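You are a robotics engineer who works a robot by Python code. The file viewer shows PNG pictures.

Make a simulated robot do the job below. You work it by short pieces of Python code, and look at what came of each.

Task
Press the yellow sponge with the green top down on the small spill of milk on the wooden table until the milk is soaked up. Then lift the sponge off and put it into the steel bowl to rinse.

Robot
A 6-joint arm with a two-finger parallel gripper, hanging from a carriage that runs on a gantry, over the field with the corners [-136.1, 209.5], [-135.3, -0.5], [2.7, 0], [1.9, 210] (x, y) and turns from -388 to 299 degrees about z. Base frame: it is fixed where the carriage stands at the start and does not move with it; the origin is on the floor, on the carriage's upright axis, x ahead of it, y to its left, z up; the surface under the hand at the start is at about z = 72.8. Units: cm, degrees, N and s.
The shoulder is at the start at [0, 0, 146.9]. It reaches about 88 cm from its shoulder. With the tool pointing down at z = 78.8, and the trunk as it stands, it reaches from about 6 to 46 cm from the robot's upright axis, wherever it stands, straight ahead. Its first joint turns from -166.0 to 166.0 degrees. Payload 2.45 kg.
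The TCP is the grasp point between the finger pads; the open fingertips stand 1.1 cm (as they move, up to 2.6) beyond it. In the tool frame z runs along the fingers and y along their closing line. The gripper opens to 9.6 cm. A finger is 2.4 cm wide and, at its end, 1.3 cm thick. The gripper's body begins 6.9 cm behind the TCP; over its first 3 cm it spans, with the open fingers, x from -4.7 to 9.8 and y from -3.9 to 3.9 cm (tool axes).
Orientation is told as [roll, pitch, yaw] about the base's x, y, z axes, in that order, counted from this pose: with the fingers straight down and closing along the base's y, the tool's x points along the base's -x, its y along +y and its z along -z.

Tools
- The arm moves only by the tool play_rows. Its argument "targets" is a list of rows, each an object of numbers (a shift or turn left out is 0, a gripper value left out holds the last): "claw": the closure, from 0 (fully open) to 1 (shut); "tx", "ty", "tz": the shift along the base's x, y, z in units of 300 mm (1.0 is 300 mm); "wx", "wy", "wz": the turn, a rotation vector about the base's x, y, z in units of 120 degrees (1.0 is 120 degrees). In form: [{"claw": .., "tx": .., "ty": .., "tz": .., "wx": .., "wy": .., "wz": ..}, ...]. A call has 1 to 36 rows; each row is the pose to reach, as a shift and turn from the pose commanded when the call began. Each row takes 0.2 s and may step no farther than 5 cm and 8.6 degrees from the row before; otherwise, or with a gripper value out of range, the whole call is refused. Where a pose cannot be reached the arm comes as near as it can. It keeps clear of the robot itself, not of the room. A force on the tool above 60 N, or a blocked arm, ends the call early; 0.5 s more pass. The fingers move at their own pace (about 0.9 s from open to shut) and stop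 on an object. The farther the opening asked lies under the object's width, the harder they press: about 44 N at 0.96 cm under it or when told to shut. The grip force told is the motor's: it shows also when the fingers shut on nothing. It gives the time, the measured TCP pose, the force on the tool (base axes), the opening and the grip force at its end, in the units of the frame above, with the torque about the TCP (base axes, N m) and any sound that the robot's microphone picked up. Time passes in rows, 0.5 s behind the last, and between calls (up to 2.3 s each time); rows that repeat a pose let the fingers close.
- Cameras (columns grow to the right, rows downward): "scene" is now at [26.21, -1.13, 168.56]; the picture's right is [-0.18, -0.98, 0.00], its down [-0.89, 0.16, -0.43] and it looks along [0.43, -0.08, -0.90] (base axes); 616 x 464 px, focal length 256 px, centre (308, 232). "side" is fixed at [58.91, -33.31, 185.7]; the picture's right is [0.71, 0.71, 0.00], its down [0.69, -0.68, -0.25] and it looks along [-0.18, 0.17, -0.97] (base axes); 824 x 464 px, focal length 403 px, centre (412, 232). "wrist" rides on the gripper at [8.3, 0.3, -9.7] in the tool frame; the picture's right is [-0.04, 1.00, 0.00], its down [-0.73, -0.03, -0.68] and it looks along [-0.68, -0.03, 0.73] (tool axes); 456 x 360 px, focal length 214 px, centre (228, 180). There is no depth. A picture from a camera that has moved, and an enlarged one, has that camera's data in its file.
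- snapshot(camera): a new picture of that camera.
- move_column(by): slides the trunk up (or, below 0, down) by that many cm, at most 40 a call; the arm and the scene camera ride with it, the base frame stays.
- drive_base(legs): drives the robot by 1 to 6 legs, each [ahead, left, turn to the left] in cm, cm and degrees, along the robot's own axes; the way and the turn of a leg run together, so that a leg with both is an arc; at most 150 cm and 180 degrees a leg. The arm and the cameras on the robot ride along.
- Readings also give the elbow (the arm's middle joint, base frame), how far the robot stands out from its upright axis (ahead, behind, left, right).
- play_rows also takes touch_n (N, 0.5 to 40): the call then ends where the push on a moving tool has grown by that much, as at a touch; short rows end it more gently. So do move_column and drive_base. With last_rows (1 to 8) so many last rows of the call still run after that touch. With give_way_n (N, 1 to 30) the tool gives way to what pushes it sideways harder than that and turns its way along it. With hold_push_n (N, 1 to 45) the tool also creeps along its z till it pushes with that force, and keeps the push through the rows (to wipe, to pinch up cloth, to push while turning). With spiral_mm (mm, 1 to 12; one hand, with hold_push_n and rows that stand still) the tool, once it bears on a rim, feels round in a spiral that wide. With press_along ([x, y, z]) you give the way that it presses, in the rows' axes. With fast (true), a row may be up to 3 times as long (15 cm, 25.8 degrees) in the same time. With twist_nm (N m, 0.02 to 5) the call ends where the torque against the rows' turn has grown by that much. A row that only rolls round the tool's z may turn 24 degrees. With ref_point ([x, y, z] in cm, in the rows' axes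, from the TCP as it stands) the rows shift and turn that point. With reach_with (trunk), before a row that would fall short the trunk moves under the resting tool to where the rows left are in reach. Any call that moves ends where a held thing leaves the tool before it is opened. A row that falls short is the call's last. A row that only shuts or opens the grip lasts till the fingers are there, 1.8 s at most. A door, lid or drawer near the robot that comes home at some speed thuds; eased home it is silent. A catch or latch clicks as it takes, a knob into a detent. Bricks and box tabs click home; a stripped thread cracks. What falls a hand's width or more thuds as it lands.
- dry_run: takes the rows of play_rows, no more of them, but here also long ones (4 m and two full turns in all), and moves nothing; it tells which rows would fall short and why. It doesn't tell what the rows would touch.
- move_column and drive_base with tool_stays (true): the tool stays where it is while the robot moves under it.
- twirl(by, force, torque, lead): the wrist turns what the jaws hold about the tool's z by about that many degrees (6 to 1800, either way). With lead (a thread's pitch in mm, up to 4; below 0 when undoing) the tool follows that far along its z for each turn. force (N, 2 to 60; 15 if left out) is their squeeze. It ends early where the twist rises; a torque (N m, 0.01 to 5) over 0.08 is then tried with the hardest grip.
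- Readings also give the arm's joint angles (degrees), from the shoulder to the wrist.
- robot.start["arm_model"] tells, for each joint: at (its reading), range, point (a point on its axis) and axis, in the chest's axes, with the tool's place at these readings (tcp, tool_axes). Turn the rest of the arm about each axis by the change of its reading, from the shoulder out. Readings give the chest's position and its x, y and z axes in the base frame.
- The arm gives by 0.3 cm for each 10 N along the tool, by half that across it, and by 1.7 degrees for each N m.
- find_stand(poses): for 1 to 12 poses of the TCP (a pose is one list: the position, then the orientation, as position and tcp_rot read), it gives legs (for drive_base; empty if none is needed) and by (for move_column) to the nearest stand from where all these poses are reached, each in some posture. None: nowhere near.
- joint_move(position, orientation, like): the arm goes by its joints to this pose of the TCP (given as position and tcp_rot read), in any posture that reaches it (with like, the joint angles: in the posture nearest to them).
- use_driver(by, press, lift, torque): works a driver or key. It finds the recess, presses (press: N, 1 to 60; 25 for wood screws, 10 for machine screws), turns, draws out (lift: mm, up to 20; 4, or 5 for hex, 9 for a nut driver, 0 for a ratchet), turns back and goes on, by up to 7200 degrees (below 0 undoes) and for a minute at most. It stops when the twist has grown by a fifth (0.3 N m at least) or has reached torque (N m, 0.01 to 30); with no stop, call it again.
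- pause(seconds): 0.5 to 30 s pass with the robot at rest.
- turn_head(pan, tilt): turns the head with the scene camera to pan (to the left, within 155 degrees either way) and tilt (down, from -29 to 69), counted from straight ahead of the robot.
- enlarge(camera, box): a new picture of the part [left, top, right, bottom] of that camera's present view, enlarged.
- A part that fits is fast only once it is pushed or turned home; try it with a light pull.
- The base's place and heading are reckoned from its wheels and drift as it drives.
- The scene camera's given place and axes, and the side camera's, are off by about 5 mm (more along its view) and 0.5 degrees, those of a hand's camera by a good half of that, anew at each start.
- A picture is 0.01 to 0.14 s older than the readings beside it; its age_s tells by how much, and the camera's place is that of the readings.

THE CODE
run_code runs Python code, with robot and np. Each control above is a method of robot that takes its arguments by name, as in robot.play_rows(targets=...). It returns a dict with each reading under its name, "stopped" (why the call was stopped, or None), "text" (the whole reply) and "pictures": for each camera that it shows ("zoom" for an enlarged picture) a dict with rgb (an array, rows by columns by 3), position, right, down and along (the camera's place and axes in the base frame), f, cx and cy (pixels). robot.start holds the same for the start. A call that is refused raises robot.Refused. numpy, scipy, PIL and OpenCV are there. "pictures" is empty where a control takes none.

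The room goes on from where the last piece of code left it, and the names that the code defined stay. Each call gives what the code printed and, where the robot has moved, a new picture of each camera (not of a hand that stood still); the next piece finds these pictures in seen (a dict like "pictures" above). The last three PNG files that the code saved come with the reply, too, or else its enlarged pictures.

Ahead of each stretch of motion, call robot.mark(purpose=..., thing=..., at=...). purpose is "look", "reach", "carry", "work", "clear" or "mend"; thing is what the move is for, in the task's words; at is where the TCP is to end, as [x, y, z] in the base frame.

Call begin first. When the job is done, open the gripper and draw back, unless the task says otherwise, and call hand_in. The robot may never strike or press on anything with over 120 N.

Request:
begin()

```text
The code runs in /workdir/runs/start0.
time: 0.0
position: [42.74, -25.06, 104.39]
tcp_rot: [0.0, 0.0, -0.1]
contact_force: [1.0, -0.2, 0.5]
wrist_torque: [-0.02, 0.04, 0.0]
finger_gap: 9.6
gripper_force: 0.1
joint angles: [30.4, 28.9, 0.0, 84.9, 0.0, -113.7, -30.4]
elbow: [17.13, -10.19, 117.71]
trunk travel left (down, up): [-42.3, 17.9]
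robot x, y, heading: [-0.12, 0.2, 0.1]
stands out: [48.0, 9.5, 10.8, 32.1]
chest position: [-0.06, -0.1, 146.9]
chest axes: [[1.0, 0.0, 0.0], [0.0, 1.0, 0.0], [0.0, 0.0, 1.0]]
head pan, tilt: [-10.3, 64.3]
at 0 s; pictures: scene, wrist, side
```

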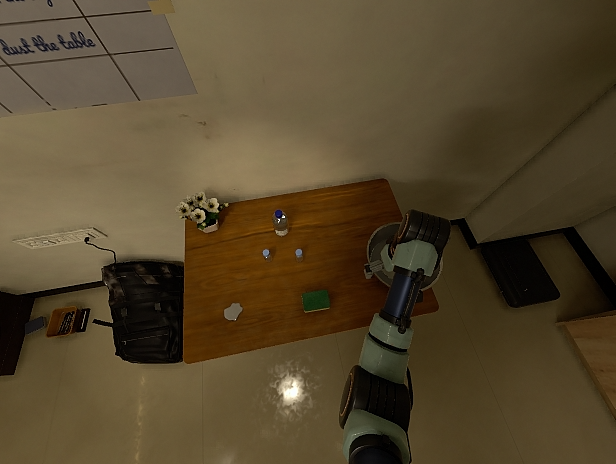

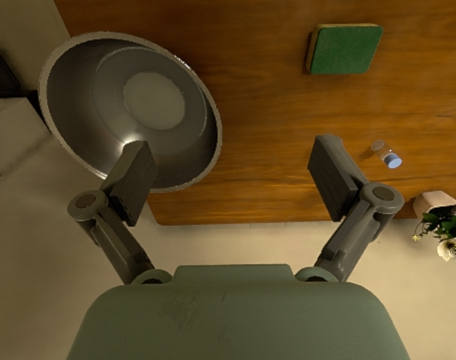

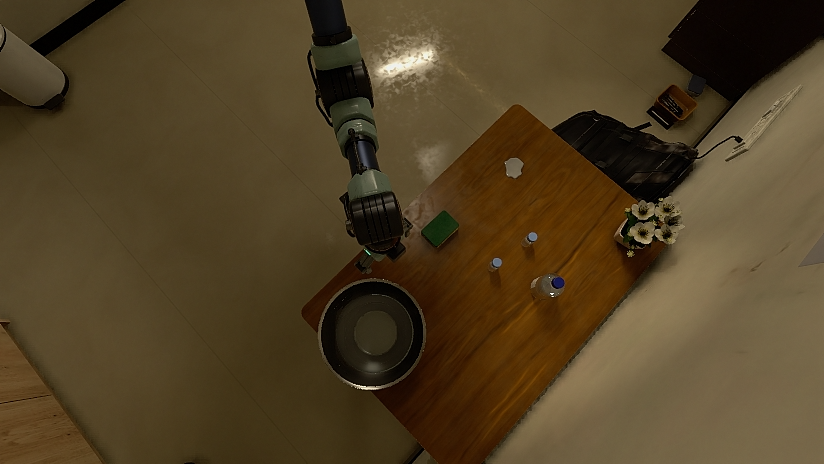

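```python
from PIL import Image
print(robot.start.keys())
print(robot.start['arm_model'])
P=robot.start['pictures']
for k,v in P.items(): print(k,{a:b for a,b in v.items() if a!='rgb'})
z1=robot.enlarge(camera='side',box=[400,190,480,270])['pictures']['zoom']
z2=robot.enlarge(camera='scene',box=[285,275,345,325])['pictures']['zoom']
z3=robot.enlarge(camera='wrist',box=[290,5,400,95])['pictures']['zoom']
for n,z in zip('abc',(z1,z2,z3)):
    Image.fromarray(z['rgb']).save(n+'.png'); print(z['rgb'].shape,{a:b for a,b in z.items() if a!='rgb'})
```

```text
dict_keys(['stopped', 'text', 'time', 'position', 'tcp_rot', 'contact_force', 'wrist_torque', 'finger_gap', 'gripper_force', 'joint angles', 'elbow', 'trunk travel left (down, up)', 'robot x, y, heading', 'stands out', 'chest position', 'chest axes', 'head pan, tilt', 'pictures', 'arm_model'])
{'at': [30.41, 28.87, 0.0, 84.86, 0.0, -113.73, -30.41], 'range': [[-164.0, 164.0], [-66.0, 124.0], [0.0, 0.0], [2.0, 147.0], [-164.0, 164.0], [-115.0, 55.0], [-172.0, 172.0]], 'point': [[0.0, 0.0, 10.09], [0.0, 0.0, 0.0], [4.42, -2.6, -9.3], [17.49, -10.27, -29.24], [26.44, -15.52, -28.66], [42.76, -25.1, -20.34], [42.76, -25.1, -27.34]], 'axis': [[0.0, 0.0, -1.0], [-0.5062, -0.8624, 0.0], [0.0, 0.0, 0.0], [-0.5062, -0.8624, 0.0], [0.7895, -0.4634, 0.4024], [-0.5062, -0.8624, 0.0], [-0.0001, 0.0, -1.0]], 'slides': [False, False, False, False, False, False, False], 'tcp': [42.76, -25.1, -42.5], 'tool_axes': [[-1.0, 0.0001, 0.0001], [0.0001, 1.0, 0.0], [-0.0001, 0.0, -1.0]]}
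scene {'position': array([ 26.21,  -1.13, 168.56]), 'right': array([-0.1786, -0.9839,  0.    ]), 'down': array([-0.8866,  0.1609, -0.4336]), 'along': array([ 0.4266, -0.0774, -0.9011]), 'f': 256.1, 'cx': 308.0, 'cy': 232.0, 'age_s': 0.053}
wrist {'position': array([ 34.37, -24.57, 114.08]), 'right': array([4.150e-02, 9.991e-01, 4.000e-04]), 'down': array([ 0.7338, -0.0307,  0.6787]), 'along': array([ 0.6781, -0.0279, -0.7344]), 'f': 213.6, 'cx': 228.0, 'cy': 180.0, 'age_s': 0.039}
side {'position': array([ 58.91, -33.31, 185.7 ]), 'right': array([0.7063, 0.7079, 0.    ]), 'down': array([ 0.6859, -0.6843, -0.2476]), 'along': array([-0.1753,  0.1749, -0.9689]), 'f': 402.8, 'cx': 412.0, 'cy': 232.0, 'age_s': 0.067}
(464, 824, 3) {'position': array([ 58.91, -33.31, 185.7 ]), 'right': array([0.7063, 0.7079, 0.    ]), 'down': array([ 0.6859, -0.6843, -0.2476]), 'along': array([-0.1753,  0.1749, -0.9689]), 'f': 2336.2, 'cx': 249.6, 'cy': 243.6, 'age_s': 0.067}
(464, 616, 3) {'position': array([ 26.21,  -1.13, 168.56]), 'right': array([-0.1786, -0.9839,  0.    ]), 'down': array([-0.8866,  0.1609, -0.4336]), 'along': array([ 0.4266, -0.0774, -0.9011]), 'f': 2376.2, 'cx': 243.0, 'cy': -399.0, 'age_s': 0.053}
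(360, 456, 3) {'position': array([ 34.37, -24.57, 114.08]), 'right': array([4.150e-02, 9.991e-01, 4.000e-04]), 'down': array([ 0.7338, -0.0307,  0.6787]), 'along': array([ 0.6781, -0.0279, -0.7344]), 'f': 854.3, 'cx': -240.0, 'cy': 700.0, 'age_s': 0.039}
at 0 s; pictures: a.png, b.png, c.png
```

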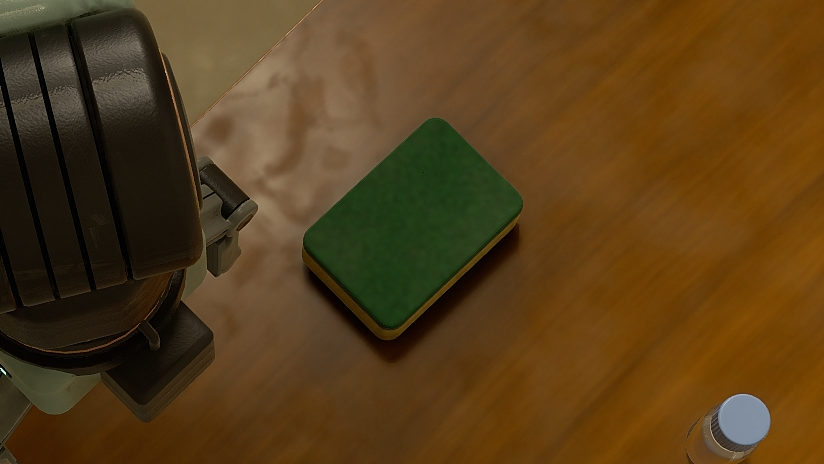

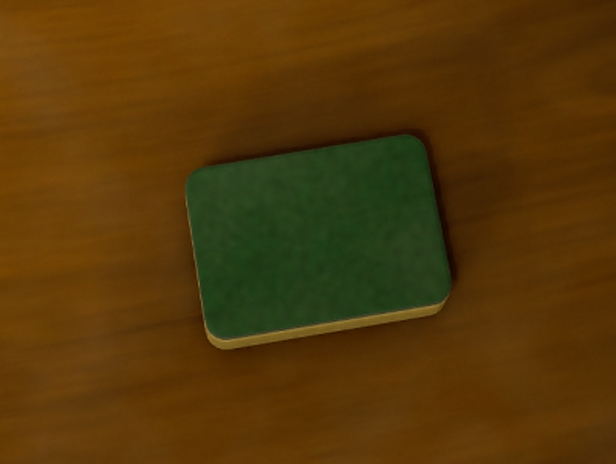

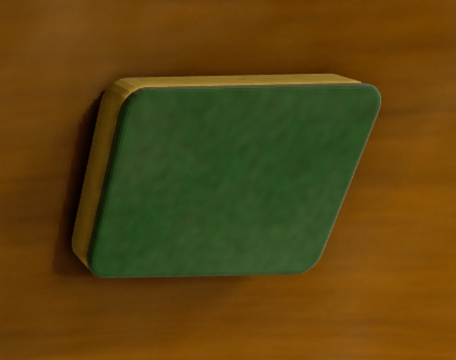

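```python
def ray(c,u,v):
    d=np.array(c['along'])+np.array(c['right'])*(u-c['cx'])/c['f']+np.array(c['down'])*(v-c['cy'])/c['f']
    return np.array(c['position']),d/np.linalg.norm(d)
def onz(c,u,v,z):
    o,d=ray(c,u,v); return o+d*(z-o[2])/d[2]
def tri(*obs):
    A=np.zeros((3,3));b=np.zeros(3)
    rs=[ray(*o) for o in obs]
    for o,d in rs:
        M=np.eye(3)-np.outer(d,d);A+=M;b+=M@o
    p=np.linalg.solve(A,b)
    return p.round(2),[round(np.linalg.norm(np.cross(p-o,d)),2) for o,d in rs]
def proj(c,p):
    q=np.array(p)-c['position']; w=q@c['along']
    return np.array([c['cx']+c['f']*(q@c['right'])/w,c['cy']+c['f']*(q@c['down'])/w])
import cv2
def green(c):
    r=c['rgb'].astype(int)
    m=((r[...,1]>r[...,0]*1.1)&(r[...,1]>r[...,2]*1.2)&(r[...,1]>20)).astype(np.uint8)
    m=cv2.morphologyEx(m,cv2.MORPH_OPEN,np.ones((3,3)))
    cs,_=cv2.findContours(m,cv2.RETR_EXTERNAL,cv2.CHAIN_APPROX_NONE)
    return max(cs,key=cv2.contourArea)[:,0,:]
for z in (74,75,76,77):
  for c in (z1,z2,z3):
    pts=np.array([onz(c,u+.5,v+.5,z)[:2] for u,v in green(c)],dtype=np.float32)
    r=cv2.minAreaRect(pts);print(z,np.round(r[0],2),np.round(r[1],2),round(r[2],1))
y1=robot.enlarge(camera='side',box=[474,135,554,205])['pictures']['zoom']
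y2=robot.enlarge(camera='scene',box=[200,285,270,340])['pictures']['zoom']
y3=robot.enlarge(camera='side',box=[290,265,450,405])['pictures']['zoom']
for n,z in zip('abc',(y1,y2,y3)):
    Image.fromarray(z['rgb']).save(n+'.png')
```

```text
74 [43.64 -6.62] [9.67 6.61] 88.6
74 [43.37 -7.21] [9.66 6.61] 88.9
74 [43.51 -5.76] [9.98 6.77] 88.5
75 [43.78 -6.86] [9.59 6.55] 88.6
75 [43.19 -7.14] [9.56 6.54] 88.9
75 [43.29 -6.23] [9.74 6.6 ] 88.5
76 [43.92 -7.1 ] [9.5  6.49] 88.6
76 [43.01 -7.08] [9.45 6.47] 88.9
76 [43.06 -6.7 ] [9.49 6.43] 88.5
77 [44.05 -7.34] [9.42 6.44] 88.6
77 [42.83 -7.01] [9.35 6.4 ] 88.9
77 [42.83 -7.17] [9.24 6.26] 88.5
at 0 s; pictures: a.png, b.png, c.png
```

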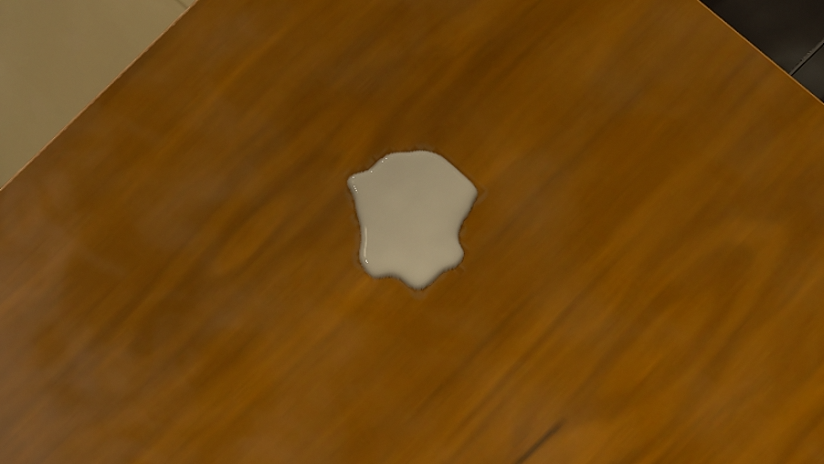

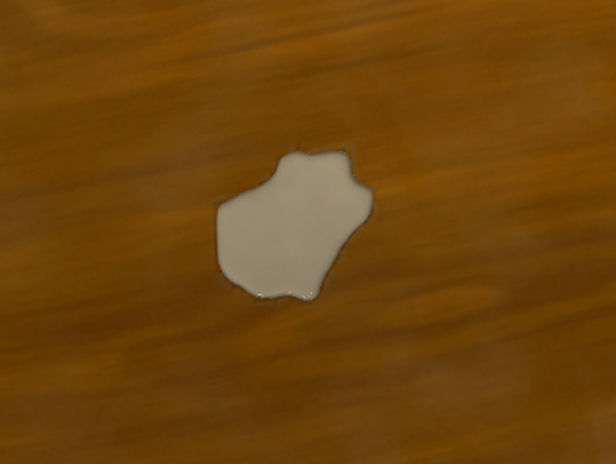

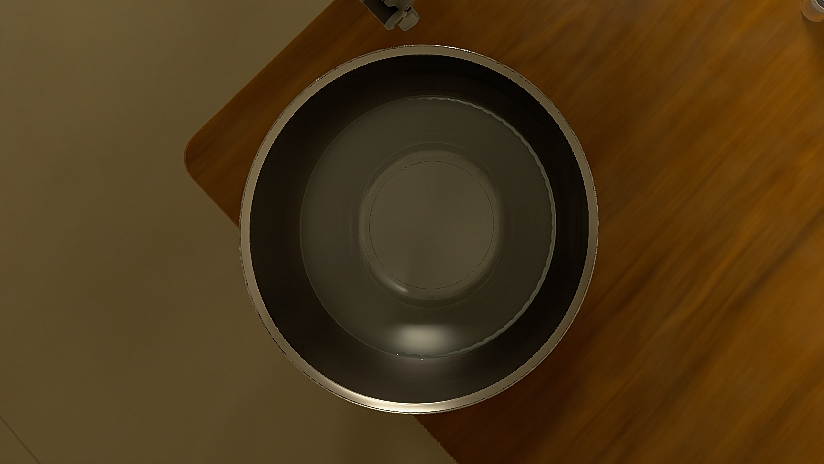

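```python
def milk(c):
    r=c['rgb'].astype(int)
    m=((r[...,2]>r[...,0]*0.6)&(r[...,2]>70)).astype(np.uint8)
    m=cv2.morphologyEx(m,cv2.MORPH_OPEN,np.ones((3,3)))
    cs,_=cv2.findContours(m,cv2.RETR_EXTERNAL,cv2.CHAIN_APPROX_NONE)
    h,w=m.shape
    cs=[k for k in cs if cv2.pointPolygonTest(k,(w/2,h/2),False)>0]
    return cs[0][:,0,:]
import matplotlib; matplotlib.use('Agg')
```

```text
Traceback (most recent call last):
  File "code3", line 10, in <module>
    import matplotlib; matplotlib.use('Agg')
    ^^^^^^^^^^^^^^^^^
ModuleNotFoundError: No module named 'matplotlib'
at 0 s; pictures: none, as the robot has not moved
```

```python
M=[]
for c in (y1,y2):
    pts=np.array([onz(c,u+.5,v+.5,72.9)[:2] for u,v in milk(c)],dtype=np.float32);M.append(pts)
    print(pts.min(0),pts.max(0),pts.mean(0),cv2.minAreaRect(pts),cv2.contourArea(pts),cv2.minEnclosingCircle(pts))
    for a in range(-90,90,15):
        e=np.array([np.cos(np.radians(a)),np.sin(np.radians(a))]);n=np.array([-e[1],e[0]])
        print(a,np.ptp(pts@e).round(2),np.ptp(pts@n).round(2),end=' | ')
    print()
print([onz(z2,u,v,76).round(2) for u,v in [(186,170),(423,131),(453,298),(208,342)]])
# bowl
rimS=[(240,230),(420,44),(598,225),(420,414),(293,100),(545,97),(545,358),(292,360)]
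W=P['wrist']
y4=robot.enlarge(camera='wrist',box=[20,20,240,205])['pictures']['zoom']
y5=robot.enlarge(camera='scene',box=[350,205,460,305])['pictures']['zoom']
Image.fromarray(y4['rgb']).resize((912,720),Image.LANCZOS).save('a.png');Image.fromarray(y5['rgb']).save('b.png')
def circ(p):
    p=np.array(p)[:,:2];A=np.c_[2*p,np.ones(len(p))];s=np.linalg.lstsq(A,(p**2).sum(1),rcond=None)[0]
    r=np.sqrt(s[2]+s[0]**2+s[1]**2);return s[:2].round(2),r.round(2),np.std(np.linalg.norm(p-s[:2],axis=1)).round(2)
rimW=[(38,85),(50,52),(75,36),(105,31),(150,40),(190,67),(215,102),(222,135),(213,168),(190,187),(160,192),(75,163),(50,129)]
for z in (78,80,82,84,86):
    print(z,circ([onz(y3,u,v,z) for u,v in rimS]),circ([onz(W,u,v,z) for u,v in rimW]))
```

```text
[42.788425 19.525522] [48.983437 26.125587] [45.963165 22.876297] ((46.295101165771484, 23.025726318359375), (5.721206188201904, 6.599880218505859), 50.28860855102539) 27.322077886194165 ((46.034366607666016, 22.864118576049805), 3.401664972305298)
-90 6.6 6.2 | -75 6.77 6.14 | -60 6.66 5.74 | -45 6.65 5.77 | -30 6.53 6.12 | -15 6.17 6.48 | 0 6.2 6.6 | 15 6.14 6.77 | 30 5.74 6.66 | 45 5.77 6.65 | 60 6.12 6.53 | 75 6.48 6.17 | 
[41.764786 19.483479] [47.96096  26.065847] [44.98317  22.906155] ((45.268558502197266, 22.99290657043457), (5.730288028717041, 6.583627223968506), 50.43767547607422) 27.249237033654936 ((44.982154846191406, 22.807758331298828), 3.401282548904419)
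-90 6.58 6.2 | -75 6.79 6.11 | -60 6.65 5.73 | -45 6.66 5.79 | -30 6.5 6.13 | -15 6.1 6.48 | 0 6.2 6.58 | 15 6.11 6.79 | 30 5.73 6.65 | 45 5.79 6.66 | 60 6.13 6.5 | 75 6.48 6.1 | 
[array([46.34, -2.54, 76.  ]), array([ 46.18, -11.89,  76.  ]), array([ 39.78, -11.68,  76.  ]), array([39.85, -2.27, 76.  ])]
78 (array([ 51.13, -40.15]), np.float64(14.0), np.float64(0.07)) (array([ 54.95, -42.85]), np.float64(16.4), np.float64(0.21))
80 (array([ 51.27, -40.03]), np.float64(13.74), np.float64(0.07)) (array([ 53.81, -41.84]), np.float64(15.49), np.float64(0.19))
82 (array([ 51.42, -39.9 ]), np.float64(13.48), np.float64(0.07)) (array([ 52.67, -40.82]), np.float64(14.58), np.float64(0.18))
84 (array([ 51.56, -39.77]), np.float64(13.22), np.float64(0.07)) (array([ 51.53, -39.81]), np.float64(13.67), np.float64(0.17))
86 (array([ 51.7 , -39.65]), np.float64(12.96), np.float64(0.06)) (array([ 50.39, -38.8 ]), np.float64(12.76), np.float64(0.16))
at 0 s; pictures: a.png, b.png
```

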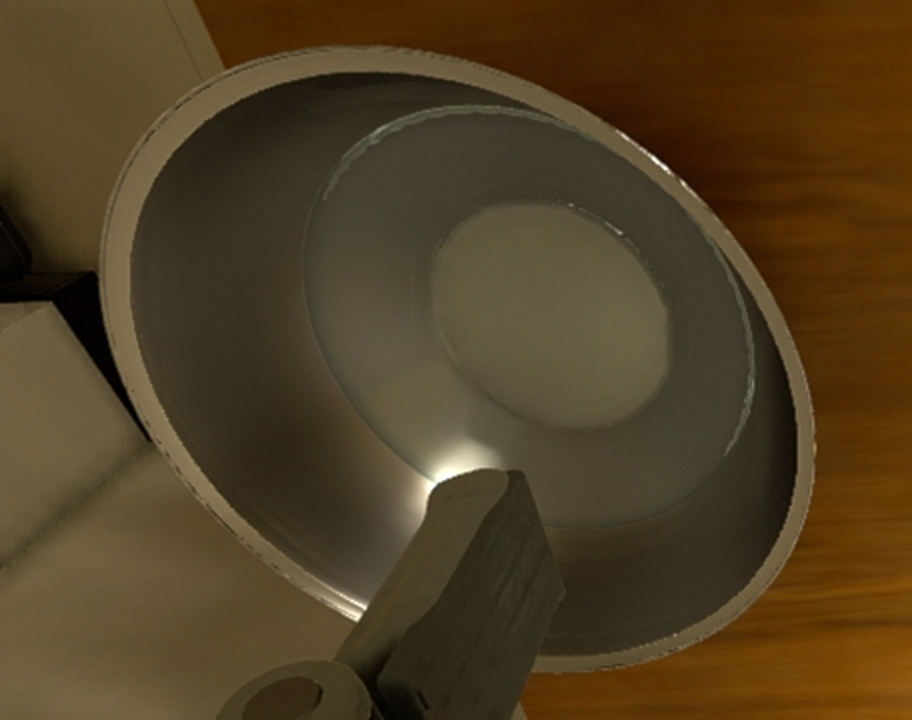

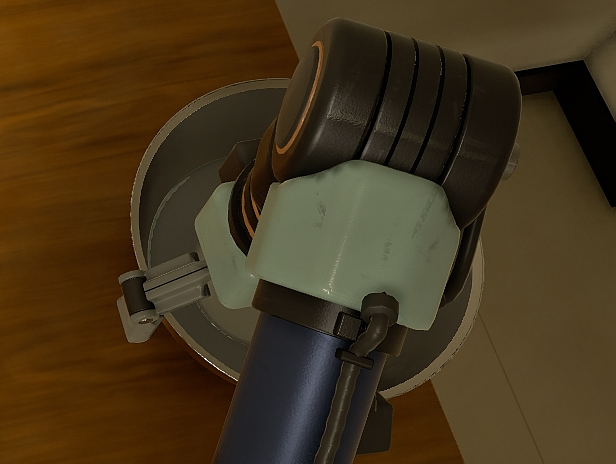

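```python
wS=[(300,227),(428,97),(556,227),(428,358)]
wW=[(305/2,260/2),(470/2,105/2),(754/2,360/2),(600/2,525/2),(345/2,165/2),(700/2,225/2),(370/2,420/2),(725/2,455/2)]
for z in (75,76,77,78,79):
    print(z,circ([onz(y3,u,v,z) for u,v in wS]),circ([onz(y4,u,v,z) for u,v in wW]))
S=P['side'];C=P['scene']
print('bottles',tri((S,497,262),(C,299,252)),tri((S,533,236),(C,266,252)),tri((S,558,283),(C,279,214)))
print('table corner',tri((S,517,104),(C,184,363)))
print(robot.find_stand(poses=[[43.1,-6.9,76.2,0,0,88.7],[45.2,22.9,76,0,0,125],[49.5,-38.5,91,0,0,90]]))
print(robot.find_stand(poses=[[49.5,-38.5,91,0,0,90],[49.5,-38.5,77,0,0,90]]))
def mk(d,yaw=0,claw=None):
    r={'tx':d[0]/30,'ty':d[1]/30,'tz':d[2]/30,'wz':yaw/120}
    if claw is not None:r['claw']=claw
    return {k:float(v) for k,v in r.items()}
def ease(n):
    t=np.arange(1,n+1)/n; return (1-np.cos(np.pi*t))/2
p0=np.array(robot.start['position'])
rows=[mk((np.array([43.1,-6.9,100.5])-p0)*s,88.8*s) for s in ease(18)]
print(robot.dry_run(targets=rows)['text'])
```

```text
75 (array([ 51.51, -39.92]), np.float64(10.24), np.float64(0.06)) (array([ 51.72, -39.97]), np.float64(10.46), np.float64(0.07))
76 (array([ 51.58, -39.86]), np.float64(10.15), np.float64(0.06)) (array([ 51.27, -39.57]), np.float64(10.2), np.float64(0.07))
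77 (array([ 51.64, -39.8 ]), np.float64(10.05), np.float64(0.06)) (array([ 50.83, -39.18]), np.float64(9.93), np.float64(0.07))
78 (array([ 51.71, -39.74]), np.float64(9.96), np.float64(0.05)) (array([ 50.38, -38.78]), np.float64(9.66), np.float64(0.06))
79 (array([ 51.78, -39.68]), np.float64(9.87), np.float64(0.05)) (array([ 49.94, -38.39]), np.float64(9.39), np.float64(0.06))
bottles (array([61.44, -3.85, 78.49]), [np.float64(0.27), np.float64(0.27)]) (array([63.55,  8.36, 78.76]), [np.float64(0.28), np.float64(0.28)]) (array([75.66,  1.31, 84.43]), [np.float64(0.33), np.float64(0.33)])
table corner (array([31.6 , 41.34, 70.07]), [np.float64(0.29), np.float64(0.29)])
{'stopped': None, 'text': 'legs: [[2.4, 0.01, 0.0]]\nby: -20.0', 'legs': [[2.4, 0.01, 0.0]], 'by': -20.0, 'pictures': {}}
{'stopped': None, 'text': 'legs: None\nby: None', 'legs': None, 'by': None, 'pictures': {}}
every row is in reach
at 0 s; pictures: scene, wrist, side
```

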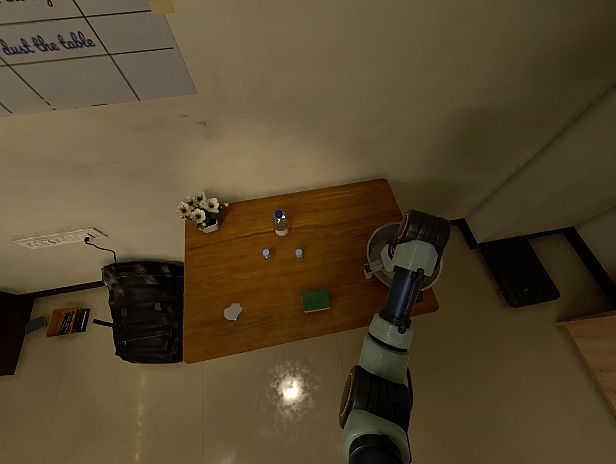

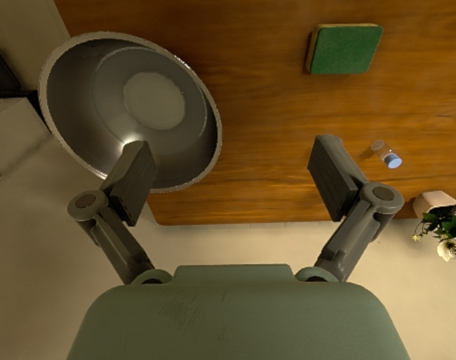

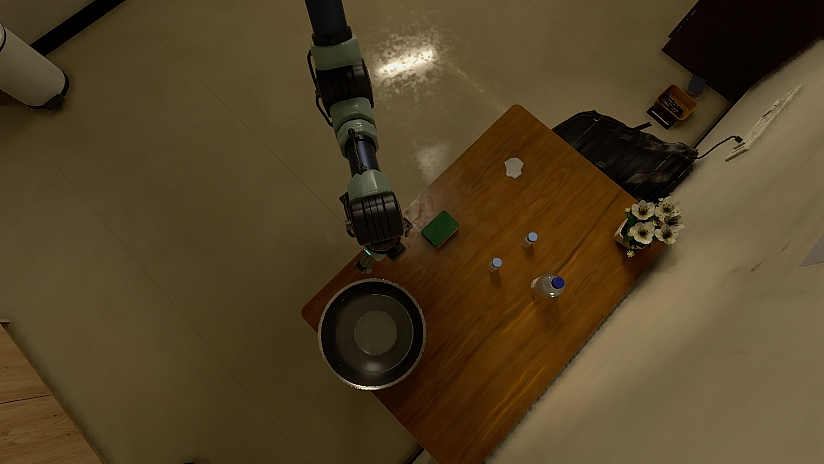

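```python
u=np.array([51.1,-39.5]);u/=np.linalg.norm(u)
for r in (60,61.5,63,64):
    out=[]
    for dz in (-26,-29,-32,-35,-38,-41,-44,-47):
        t=robot.dry_run(targets=[mk(np.array([*(u*r),146.9+dz])-p0,90)])['text']
        out.append((dz,'ok' if t.startswith('every') else t[:90]))
    print(r);[print('  ',o) for o in out]
```

```text
60
   (-26, 'would fall short: row 1 (row 1: joint 5 at its end (1 is at the shoulder); short by 18.3 c')
   (-29, 'would fall short: row 1 (row 1: joint 5 at its end (1 is at the shoulder); short by 14.6 c')
   (-32, 'ok')
   (-35, 'ok')
   (-38, 'ok')
   (-41, 'ok')
   (-44, 'ok')
   (-47, 'ok')
61.5
   (-26, 'would fall short: row 1 (row 1: joint 5 at its end (1 is at the shoulder); short by 18.4 c')
   (-29, 'would fall short: row 1 (row 1: joint 5 at its end (1 is at the shoulder); short by 13.5 c')
   (-32, 'ok')
   (-35, 'ok')
   (-38, 'ok')
   (-41, 'ok')
   (-44, 'ok')
   (-47, 'ok')
63
   (-26, 'would fall short: row 1 (row 1: joint 5 at its end (1 is at the shoulder); short by 18.4 c')
   (-29, 'ok')
   (-32, 'ok')
   (-35, 'ok')
   (-38, 'ok')
   (-41, 'ok')
   (-44, 'would fall short: row 1 (row 1: the arm is stretched; short by 0.5 cm and 2.0 degrees; the')
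   (-47, 'would fall short: row 1 (row 1: the arm is stretched; short by 1.6 cm and 8.0 degrees; the')
64
   (-26, 'would fall short: row 1 (row 1: joint 5 at its end (1 is at the shoulder); short by 16.8 c')
   (-29, 'ok')
   (-32, 'ok')
   (-35, 'ok')
   (-38, 'ok')
   (-41, 'would fall short: row 1 (row 1: the arm is stretched; short by 0.6 cm and 3.0 degrees; the')
   (-44, 'would fall short: row 1 (row 1: the arm is stretched; short by 1.6 cm and 8.0 degrees; the')
   (-47, 'would fall short: row 1 (row 1: the arm is stretched; short by 2.7 cm and 13.0 degrees; th')
at 0 s; pictures: scene, wrist, side
```

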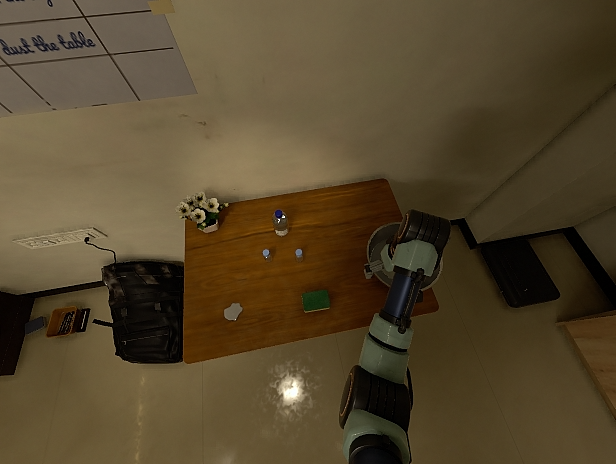

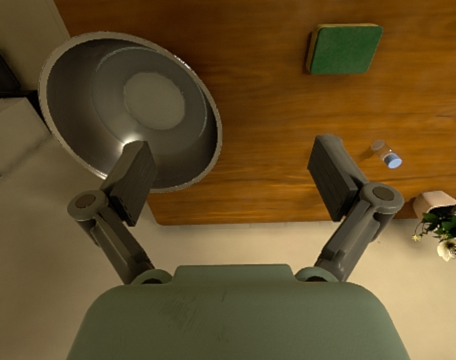

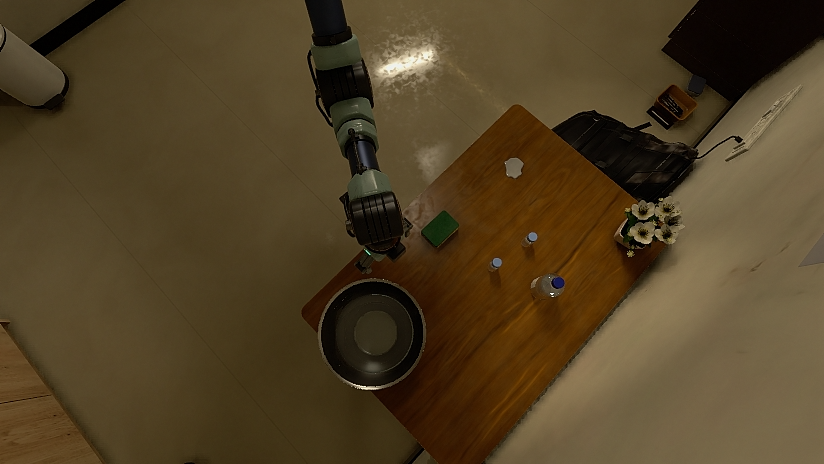

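```python
robot.mark(purpose='reach',thing='yellow sponge with the green top',at=[43.1,-6.9,76.2])
rows=[mk((np.array([43.1,-6.9,100.3])-p0)*s,88.8*s) for s in ease(17)]
r=robot.play_rows(targets=rows);print(r['text']);w1=r['pictures'].get('wrist')
if not r['stopped']:
    r=robot.move_column(by=-16);print(r['text'])
w2=robot.snapshot(camera='wrist')['pictures']['wrist']
if w1 is not None: Image.fromarray(w1['rgb']).resize((912,720),Image.LANCZOS).save('a.png')
Image.fromarray(w2['rgb']).resize((912,720),Image.LANCZOS).save('b.png')
```

```text
time: 3.8
position: [43.14, -7.02, 100.24]
tcp_rot: [0.0, 0.1, 88.8]
contact_force: [0.0, 1.1, -0.4]
wrist_torque: [0.01, -0.01, 0.0]
finger_gap: 9.6
gripper_force: 0.1
joint angles: [9.0, 17.7, 0.0, 94.5, -0.1, -112.3, -97.9]
elbow: [13.87, -2.16, 114.66]
joints allow a turn about the tool's z of: [270.0, -70.0]
trunk travel left (down, up): [-42.3, 17.9]
robot x, y, heading: [-0.12, 0.2, 0.1]
stands out: [50.1, 9.4, 10.8, 17.7]
chest position: [-0.06, -0.1, 146.9]
chest axes: [[1.0, 0.0, 0.0], [0.0, 1.0, 0.0], [0.0, 0.0, 1.0]]
head pan, tilt: [-10.3, 64.3]
time: 6.3
position: [43.11, -6.97, 84.4]
tcp_rot: [-0.1, 0.1, 88.7]
contact_force: [-0.4, -0.2, -0.1]
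wrist_torque: [-0.02, 0.01, 0.0]
finger_gap: 9.6
gripper_force: 0.0
joint angles: [9.1, 17.7, 0.0, 94.8, -0.1, -112.5, -97.8]
elbow: [14.19, -2.24, 98.11]
trunk travel left (down, up): [-26.3, 33.9]
robot x, y, heading: [-0.12, 0.2, 0.1]
stands out: [50.1, 9.4, 10.8, 17.7]
chest position: [0.05, 0.01, 130.91]
chest axes: [[1.0, 0.0, 0.0], [0.0, 1.0, 0.0], [0.0, 0.0, 1.0]]
head pan, tilt: [-10.3, 64.3]
at 6 s; pictures: scene, wrist, side, b.png
```

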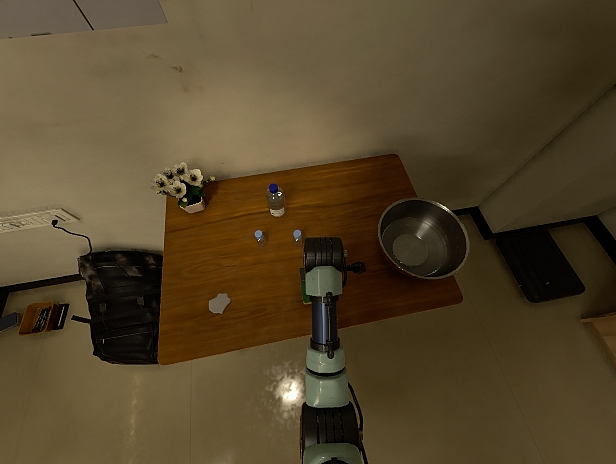

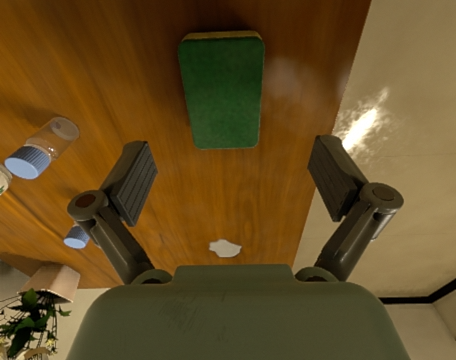

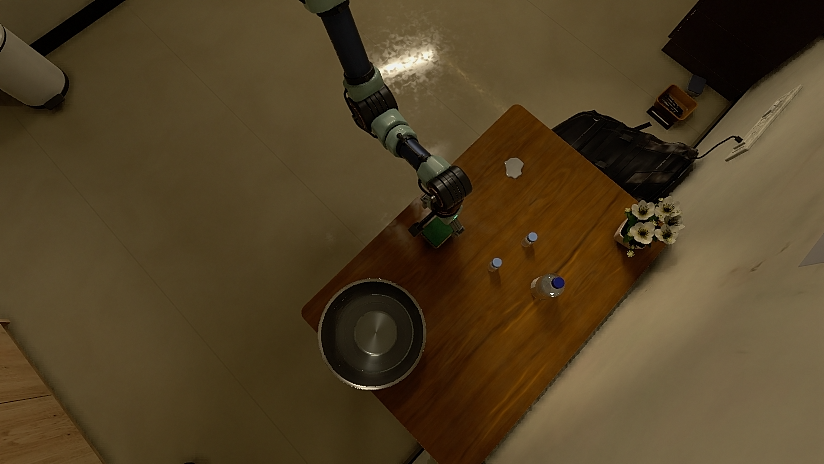

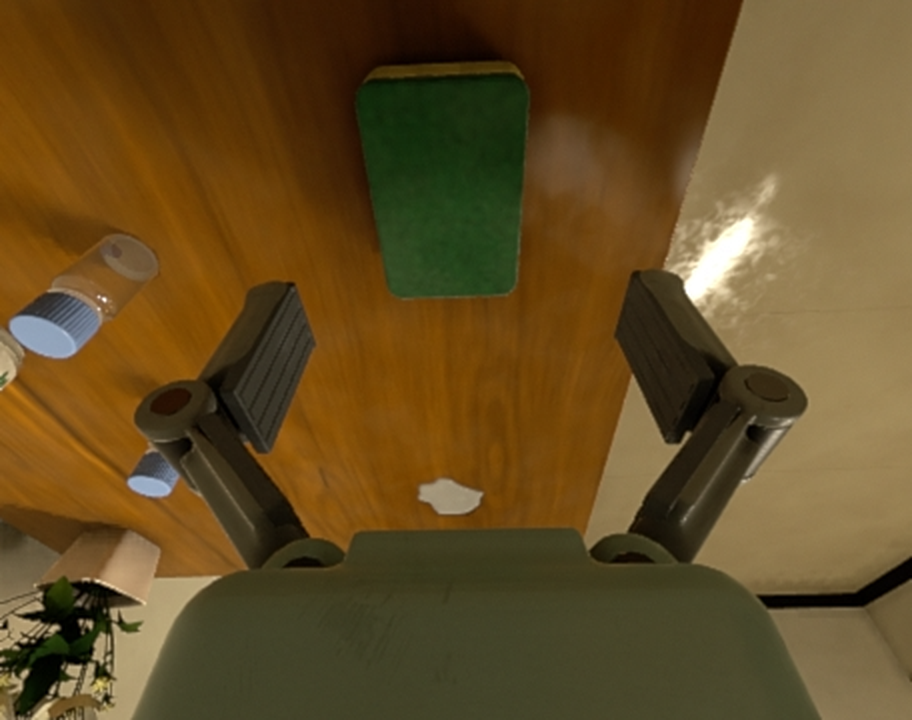

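```python
e1=robot.enlarge(camera='wrist',box=[140,20,310,160])['pictures']['zoom']
e2=robot.enlarge(camera='wrist',box=[190,222,260,276])['pictures']['zoom']
e3=robot.enlarge(camera='scene',box=[185,276,255,331])['pictures']['zoom']
for z in (75.4,75.7,76,76.3):
    pts=np.array([onz(e1,u+.5,v+.5,z)[:2] for u,v in green(e1)],dtype=np.float32)
    q=cv2.minAreaRect(pts);print(z,np.round(q[0],2),np.round(q[1],2),round(q[2],1))
for c in (e2,e3):
    pts=np.array([onz(c,u+.5,v+.5,72.9)[:2] for u,v in milk(c)],dtype=np.float32)
    print(pts.min(0),pts.max(0),cv2.minEnclosingCircle(pts));M.append(pts)
print({a:b for a,b in w2.items() if a!='rgb'})
# fingertips check
pos=np.array(r['position']);a=np.radians(88.7);ty=np.array([-np.sin(a),np.cos(a),0]);tx=-np.array([np.cos(a),np.sin(a),0])
for sy in(-1,1):
  for sx in (-1,1): print(sy,sx,2*proj(w2,pos+ty*4.8*sy+tx*1.2*sx-[0,0,1.1]))
Image.fromarray(e1['rgb']).resize((912,720),Image.LANCZOS).save('a.png')
```

```text
75.4 [43.45 -7.24] [9.67 6.64] 88.6
75.7 [43.44 -7.37] [9.52 6.53] 88.6
76 [43.43 -7.5 ] [9.36 6.43] 88.6
76.3 [43.41 -7.62] [9.21 6.32] 88.6
[42.263725 18.961884] [48.4741   25.568747] ((45.50733947753906, 22.305500030517578), 3.3920133113861084)
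[41.84702  19.471878] [48.039375 26.049307] ((45.07747268676758, 22.807750701904297), 3.402076482772827)
{'position': array([ 42.6 , -15.13,  94.13]), 'right': array([-9.981e-01,  6.100e-02,  8.000e-04]), 'down': array([0.0454, 0.7337, 0.678 ]), 'along': array([ 0.0407,  0.6768, -0.7351]), 'f': 213.6, 'cx': 228.0, 'cy': 180.0, 'age_s': 0.045}
-1 -1 [314.86819395 350.73424358]
-1 1 [293.88921611 290.78184886]
1 -1 [601.11897713 342.27198481]
1 1 [616.76517022 280.06485187]
at 6 s; pictures: a.png
```

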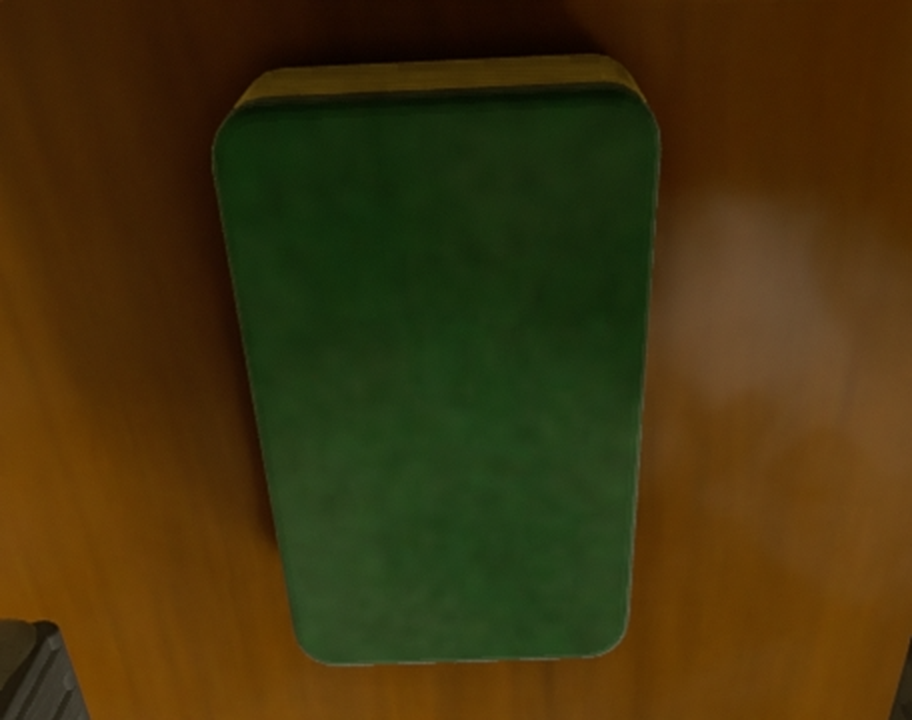

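```python
robot.mark(purpose='reach',thing='yellow sponge with the green top',at=[43.35,-7.2,76.05])
d=np.array([43.35,-7.2,76.05])-pos
rows=[mk(d*s,0,0.13*s) for s in ease(7)]+[mk(d,0,c) for c in (0.25,0.34,0.41)]
r=robot.play_rows(targets=rows);print(r['text'])
```

```text
time: 9.4
position: [43.5, -7.16, 76.11]
tcp_rot: [0.0, 0.1, 88.7]
contact_force: [0.8, -0.4, 1.9]
mean force: [0.19, -0.07, 1.19]
wrist_torque: [0.02, -0.04, 0.0]
finger_gap: 5.73
gripper_force: 3.9
joint angles: [9.3, 16.2, 0.0, 81.2, -0.1, -97.5, -98.0]
elbow: [13.16, -2.26, 97.64]
joints allow a turn about the tool's z of: [270.0, -70.0]
trunk travel left (down, up): [-26.3, 33.9]
robot x, y, heading: [-0.12, 0.2, 0.1]
stands out: [48.4, 9.4, 10.8, 17.9]
chest position: [0.06, 0.01, 130.91]
chest axes: [[1.0, 0.0, 0.0001], [0.0, 1.0, 0.0], [-0.0001, 0.0, 1.0]]
head pan, tilt: [-10.3, 64.3]
at 9 s; pictures: scene, wrist, side
```

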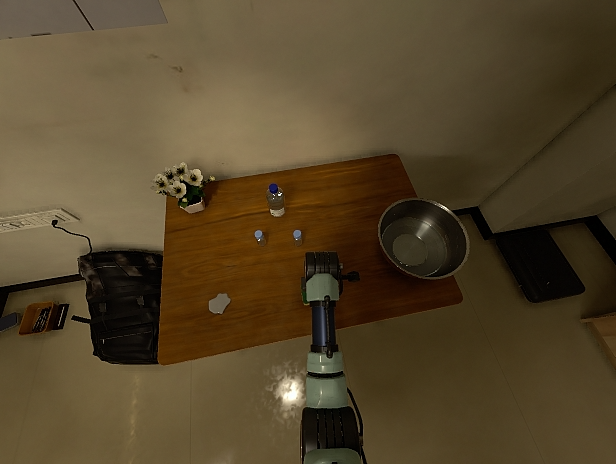

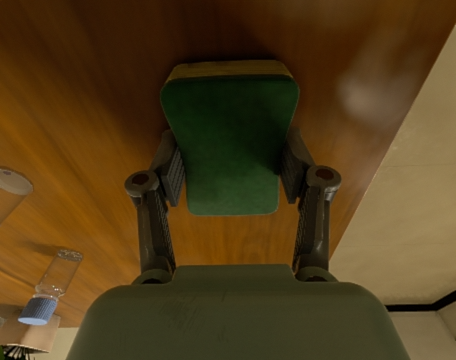

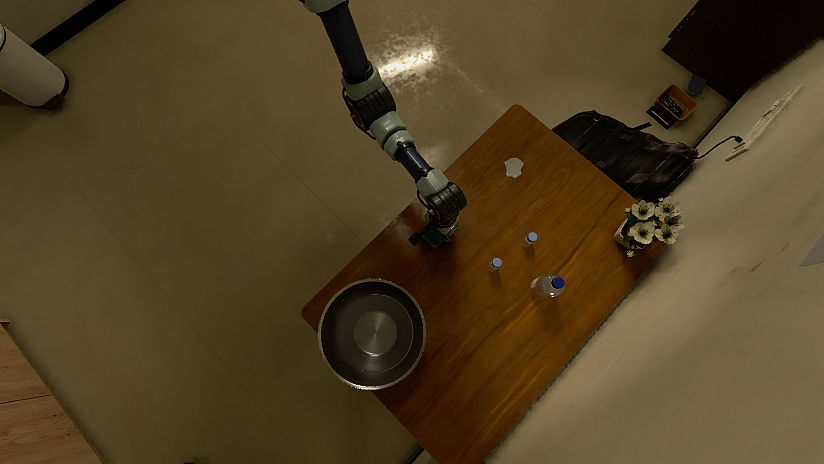

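```python
g1=robot.enlarge(camera='wrist',box=[115,45,350,230])['pictures']['zoom']
g2=robot.enlarge(camera='side',box=[400,195,480,260])['pictures']['zoom']
def sv(c,n,g=0.7,s=1):
    im=Image.fromarray((255*(c['rgb']/255.)**g).astype(np.uint8));im.resize((im.width*s,im.height*s),Image.LANCZOS).save(n)
sv(g1,'a.png',s=2);sv(g2,'b.png')
```

```text
at 9 s; pictures: a.png, b.png
```

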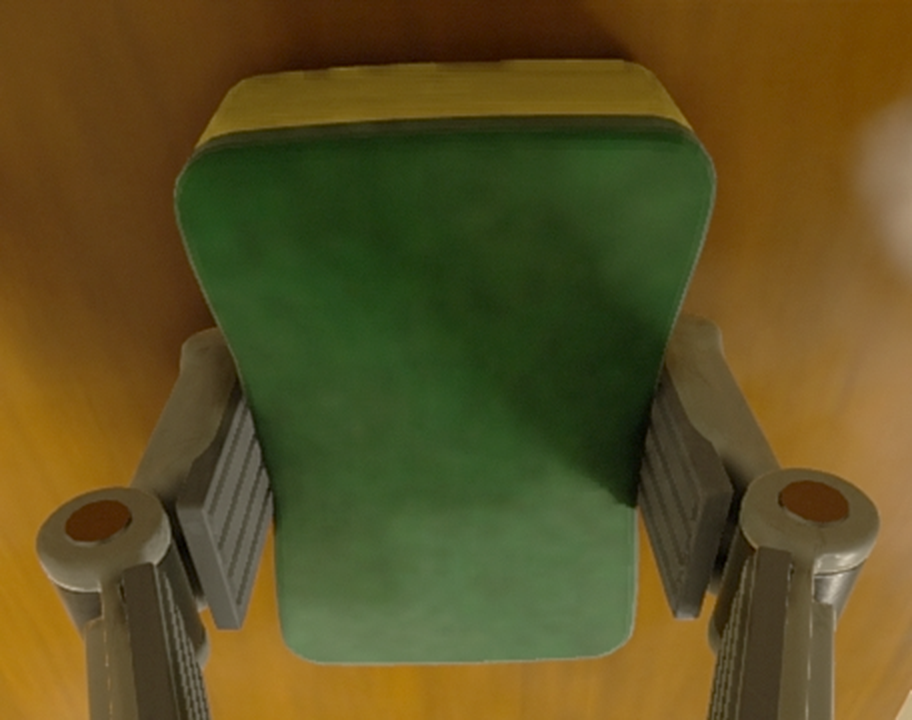

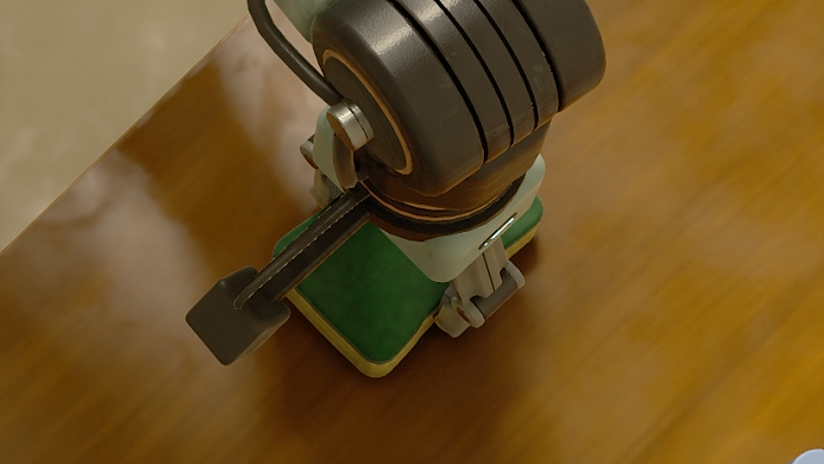

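```python
sp=M[0]-np.array(cv2.minEnclosingCircle(M[0])[0])+np.array([45.5,22.7])
for a in range(25,56,5):
    e=np.array([np.cos(np.radians(a)),np.sin(np.radians(a))]);n=np.array([-e[1],e[0]])
    c=e*((sp@e).min()+(sp@e).max())/2+n*((sp@n).min()+(sp@n).max())/2
    print(a,np.ptp(sp@e).round(2),c.round(2))
    if a==30: cs=c
from scipy.special import comb
def bez(cp,s):
    cp=np.array(cp,float);n=len(cp)-1
    return sum(comb(n,i)*s**i*(1-s)**(n-i)*cp[i] for i in range(n+1))
pos=np.array([43.42,-7.18,76.08])
tgt=np.array([cs[0],cs[1],78.0])
cp=[pos,pos+[0,0,6],tgt+[0,0,5],tgt]
rows=[mk([0,0,0],0,0.445)]+[mk(bez(cp,s)-pos,32.3*(3*s*s-2*s**3),0.445) for s in ease(18)]
print(robot.dry_run(targets=rows)['text'])
robot.mark(purpose='carry',thing='yellow sponge with the green top',at=[float(tgt[0]),float(tgt[1]),78.0])
r=robot.play_rows(targets=rows);print(r['text'])
g1=robot.snapshot(camera='wrist')['pictures']['wrist']
g2=robot.enlarge(camera='side',box=[474,125,554,195])['pictures']['zoom']
g3=robot.enlarge(camera='scene',box=[175,270,265,340])['pictures']['zoom']
sv(g1,'a.png',s=2);sv(g2,'b.png');sv(g3,'c.png')
```

```text
25 5.91 [45.27 22.65]
30 5.74 [45.27 22.64]
35 5.78 [45.4  22.65]
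40 5.79 [45.53 22.69]
45 5.77 [45.66 22.75]
50 5.73 [45.76 22.86]
55 5.94 [45.72 22.87]
every row is in reach
time: 13.7
position: [45.2, 22.61, 77.8]
tcp_rot: [0.1, 0.0, 121.0]
contact_force: [-0.8, -0.4, 0.1]
wrist_torque: [0.05, 0.0, 0.01]
finger_gap: 5.39
gripper_force: 4.6
joint angles: [-26.6, 28.3, 0.0, 65.8, 0.1, -94.2, -94.4]
elbow: [17.96, 8.72, 101.23]
joints allow a turn about the tool's z of: [260.0, -70.0]
trunk travel left (down, up): [-26.3, 33.9]
robot x, y, heading: [-0.12, 0.2, 0.1]
stands out: [51.4, 9.4, 27.7, 12.2]
chest position: [0.04, 0.01, 130.9]
chest axes: [[1.0, 0.0, 0.0], [0.0, 1.0, 0.0], [0.0, 0.0, 1.0]]
head pan, tilt: [-10.3, 64.3]
at 14 s; pictures: scene, wrist, side, a.png, b.png, c.png
```

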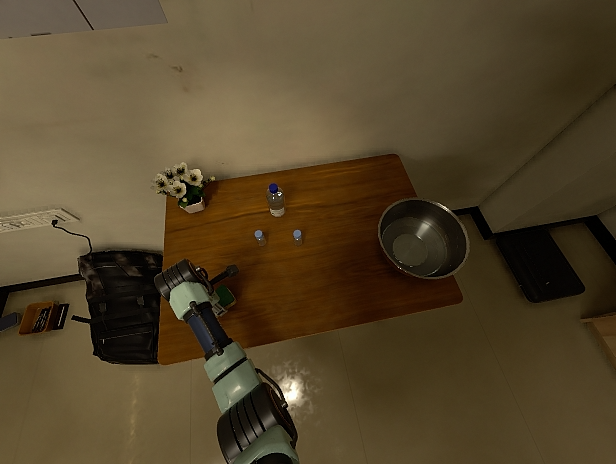

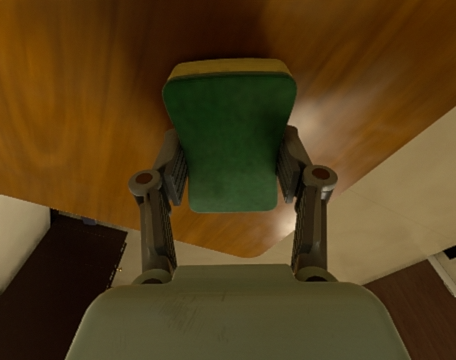

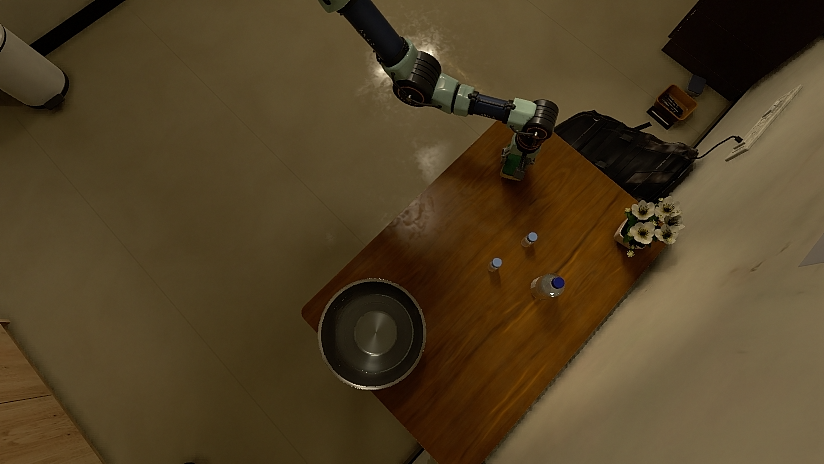

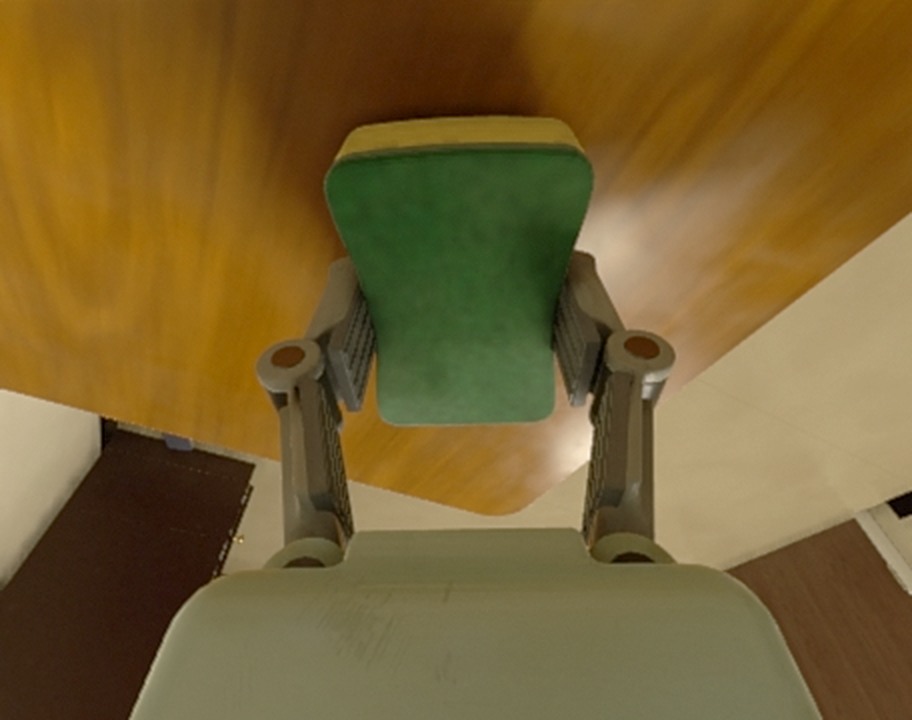

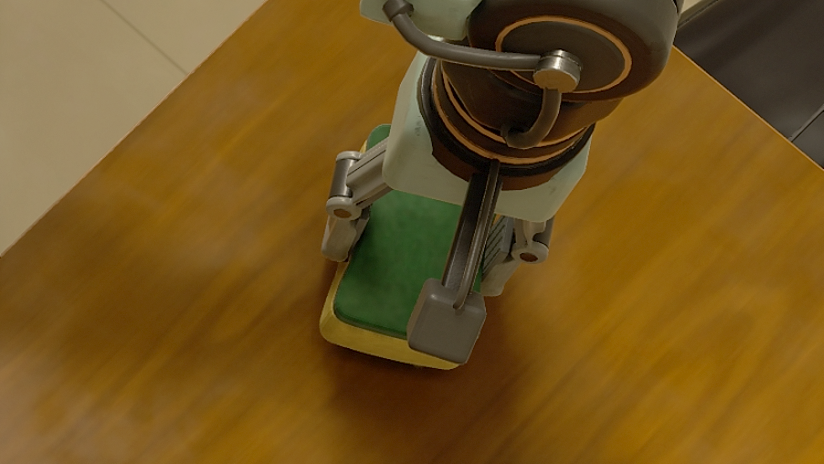

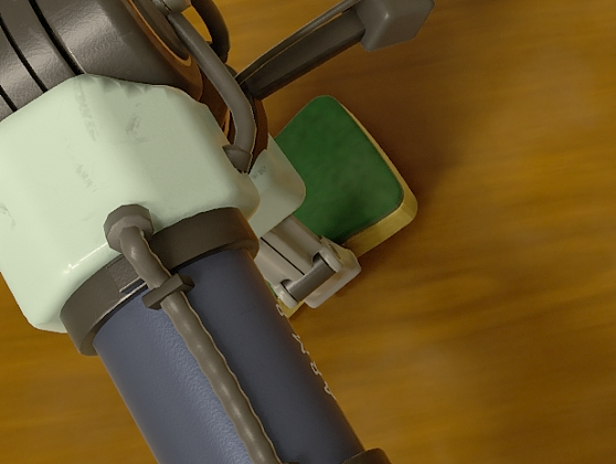

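```python
def ov(c,pts,z,n):
    im=(255*(c['rgb']/255.)**0.7).astype(np.uint8).copy()
    for zz,col in z:
        q=np.array([proj(c,[x,y,zz]) for x,y in pts]).astype(np.int32)
        cv2.polylines(im,[q],True,col,1)
    Image.fromarray(im).save(n)
ov(g2,M[0],[(72.9,(255,255,255)),(77.6,(255,0,0))],'a.png')
ov(g3,M[3],[(72.9,(255,255,255)),(77.6,(255,0,0))],'b.png')
ov(g1,sp,[(72.9,(255,255,255)),(77.6,(255,0,0))],'c.png')
```

```text
at 14 s; pictures: a.png, b.png, c.png
```

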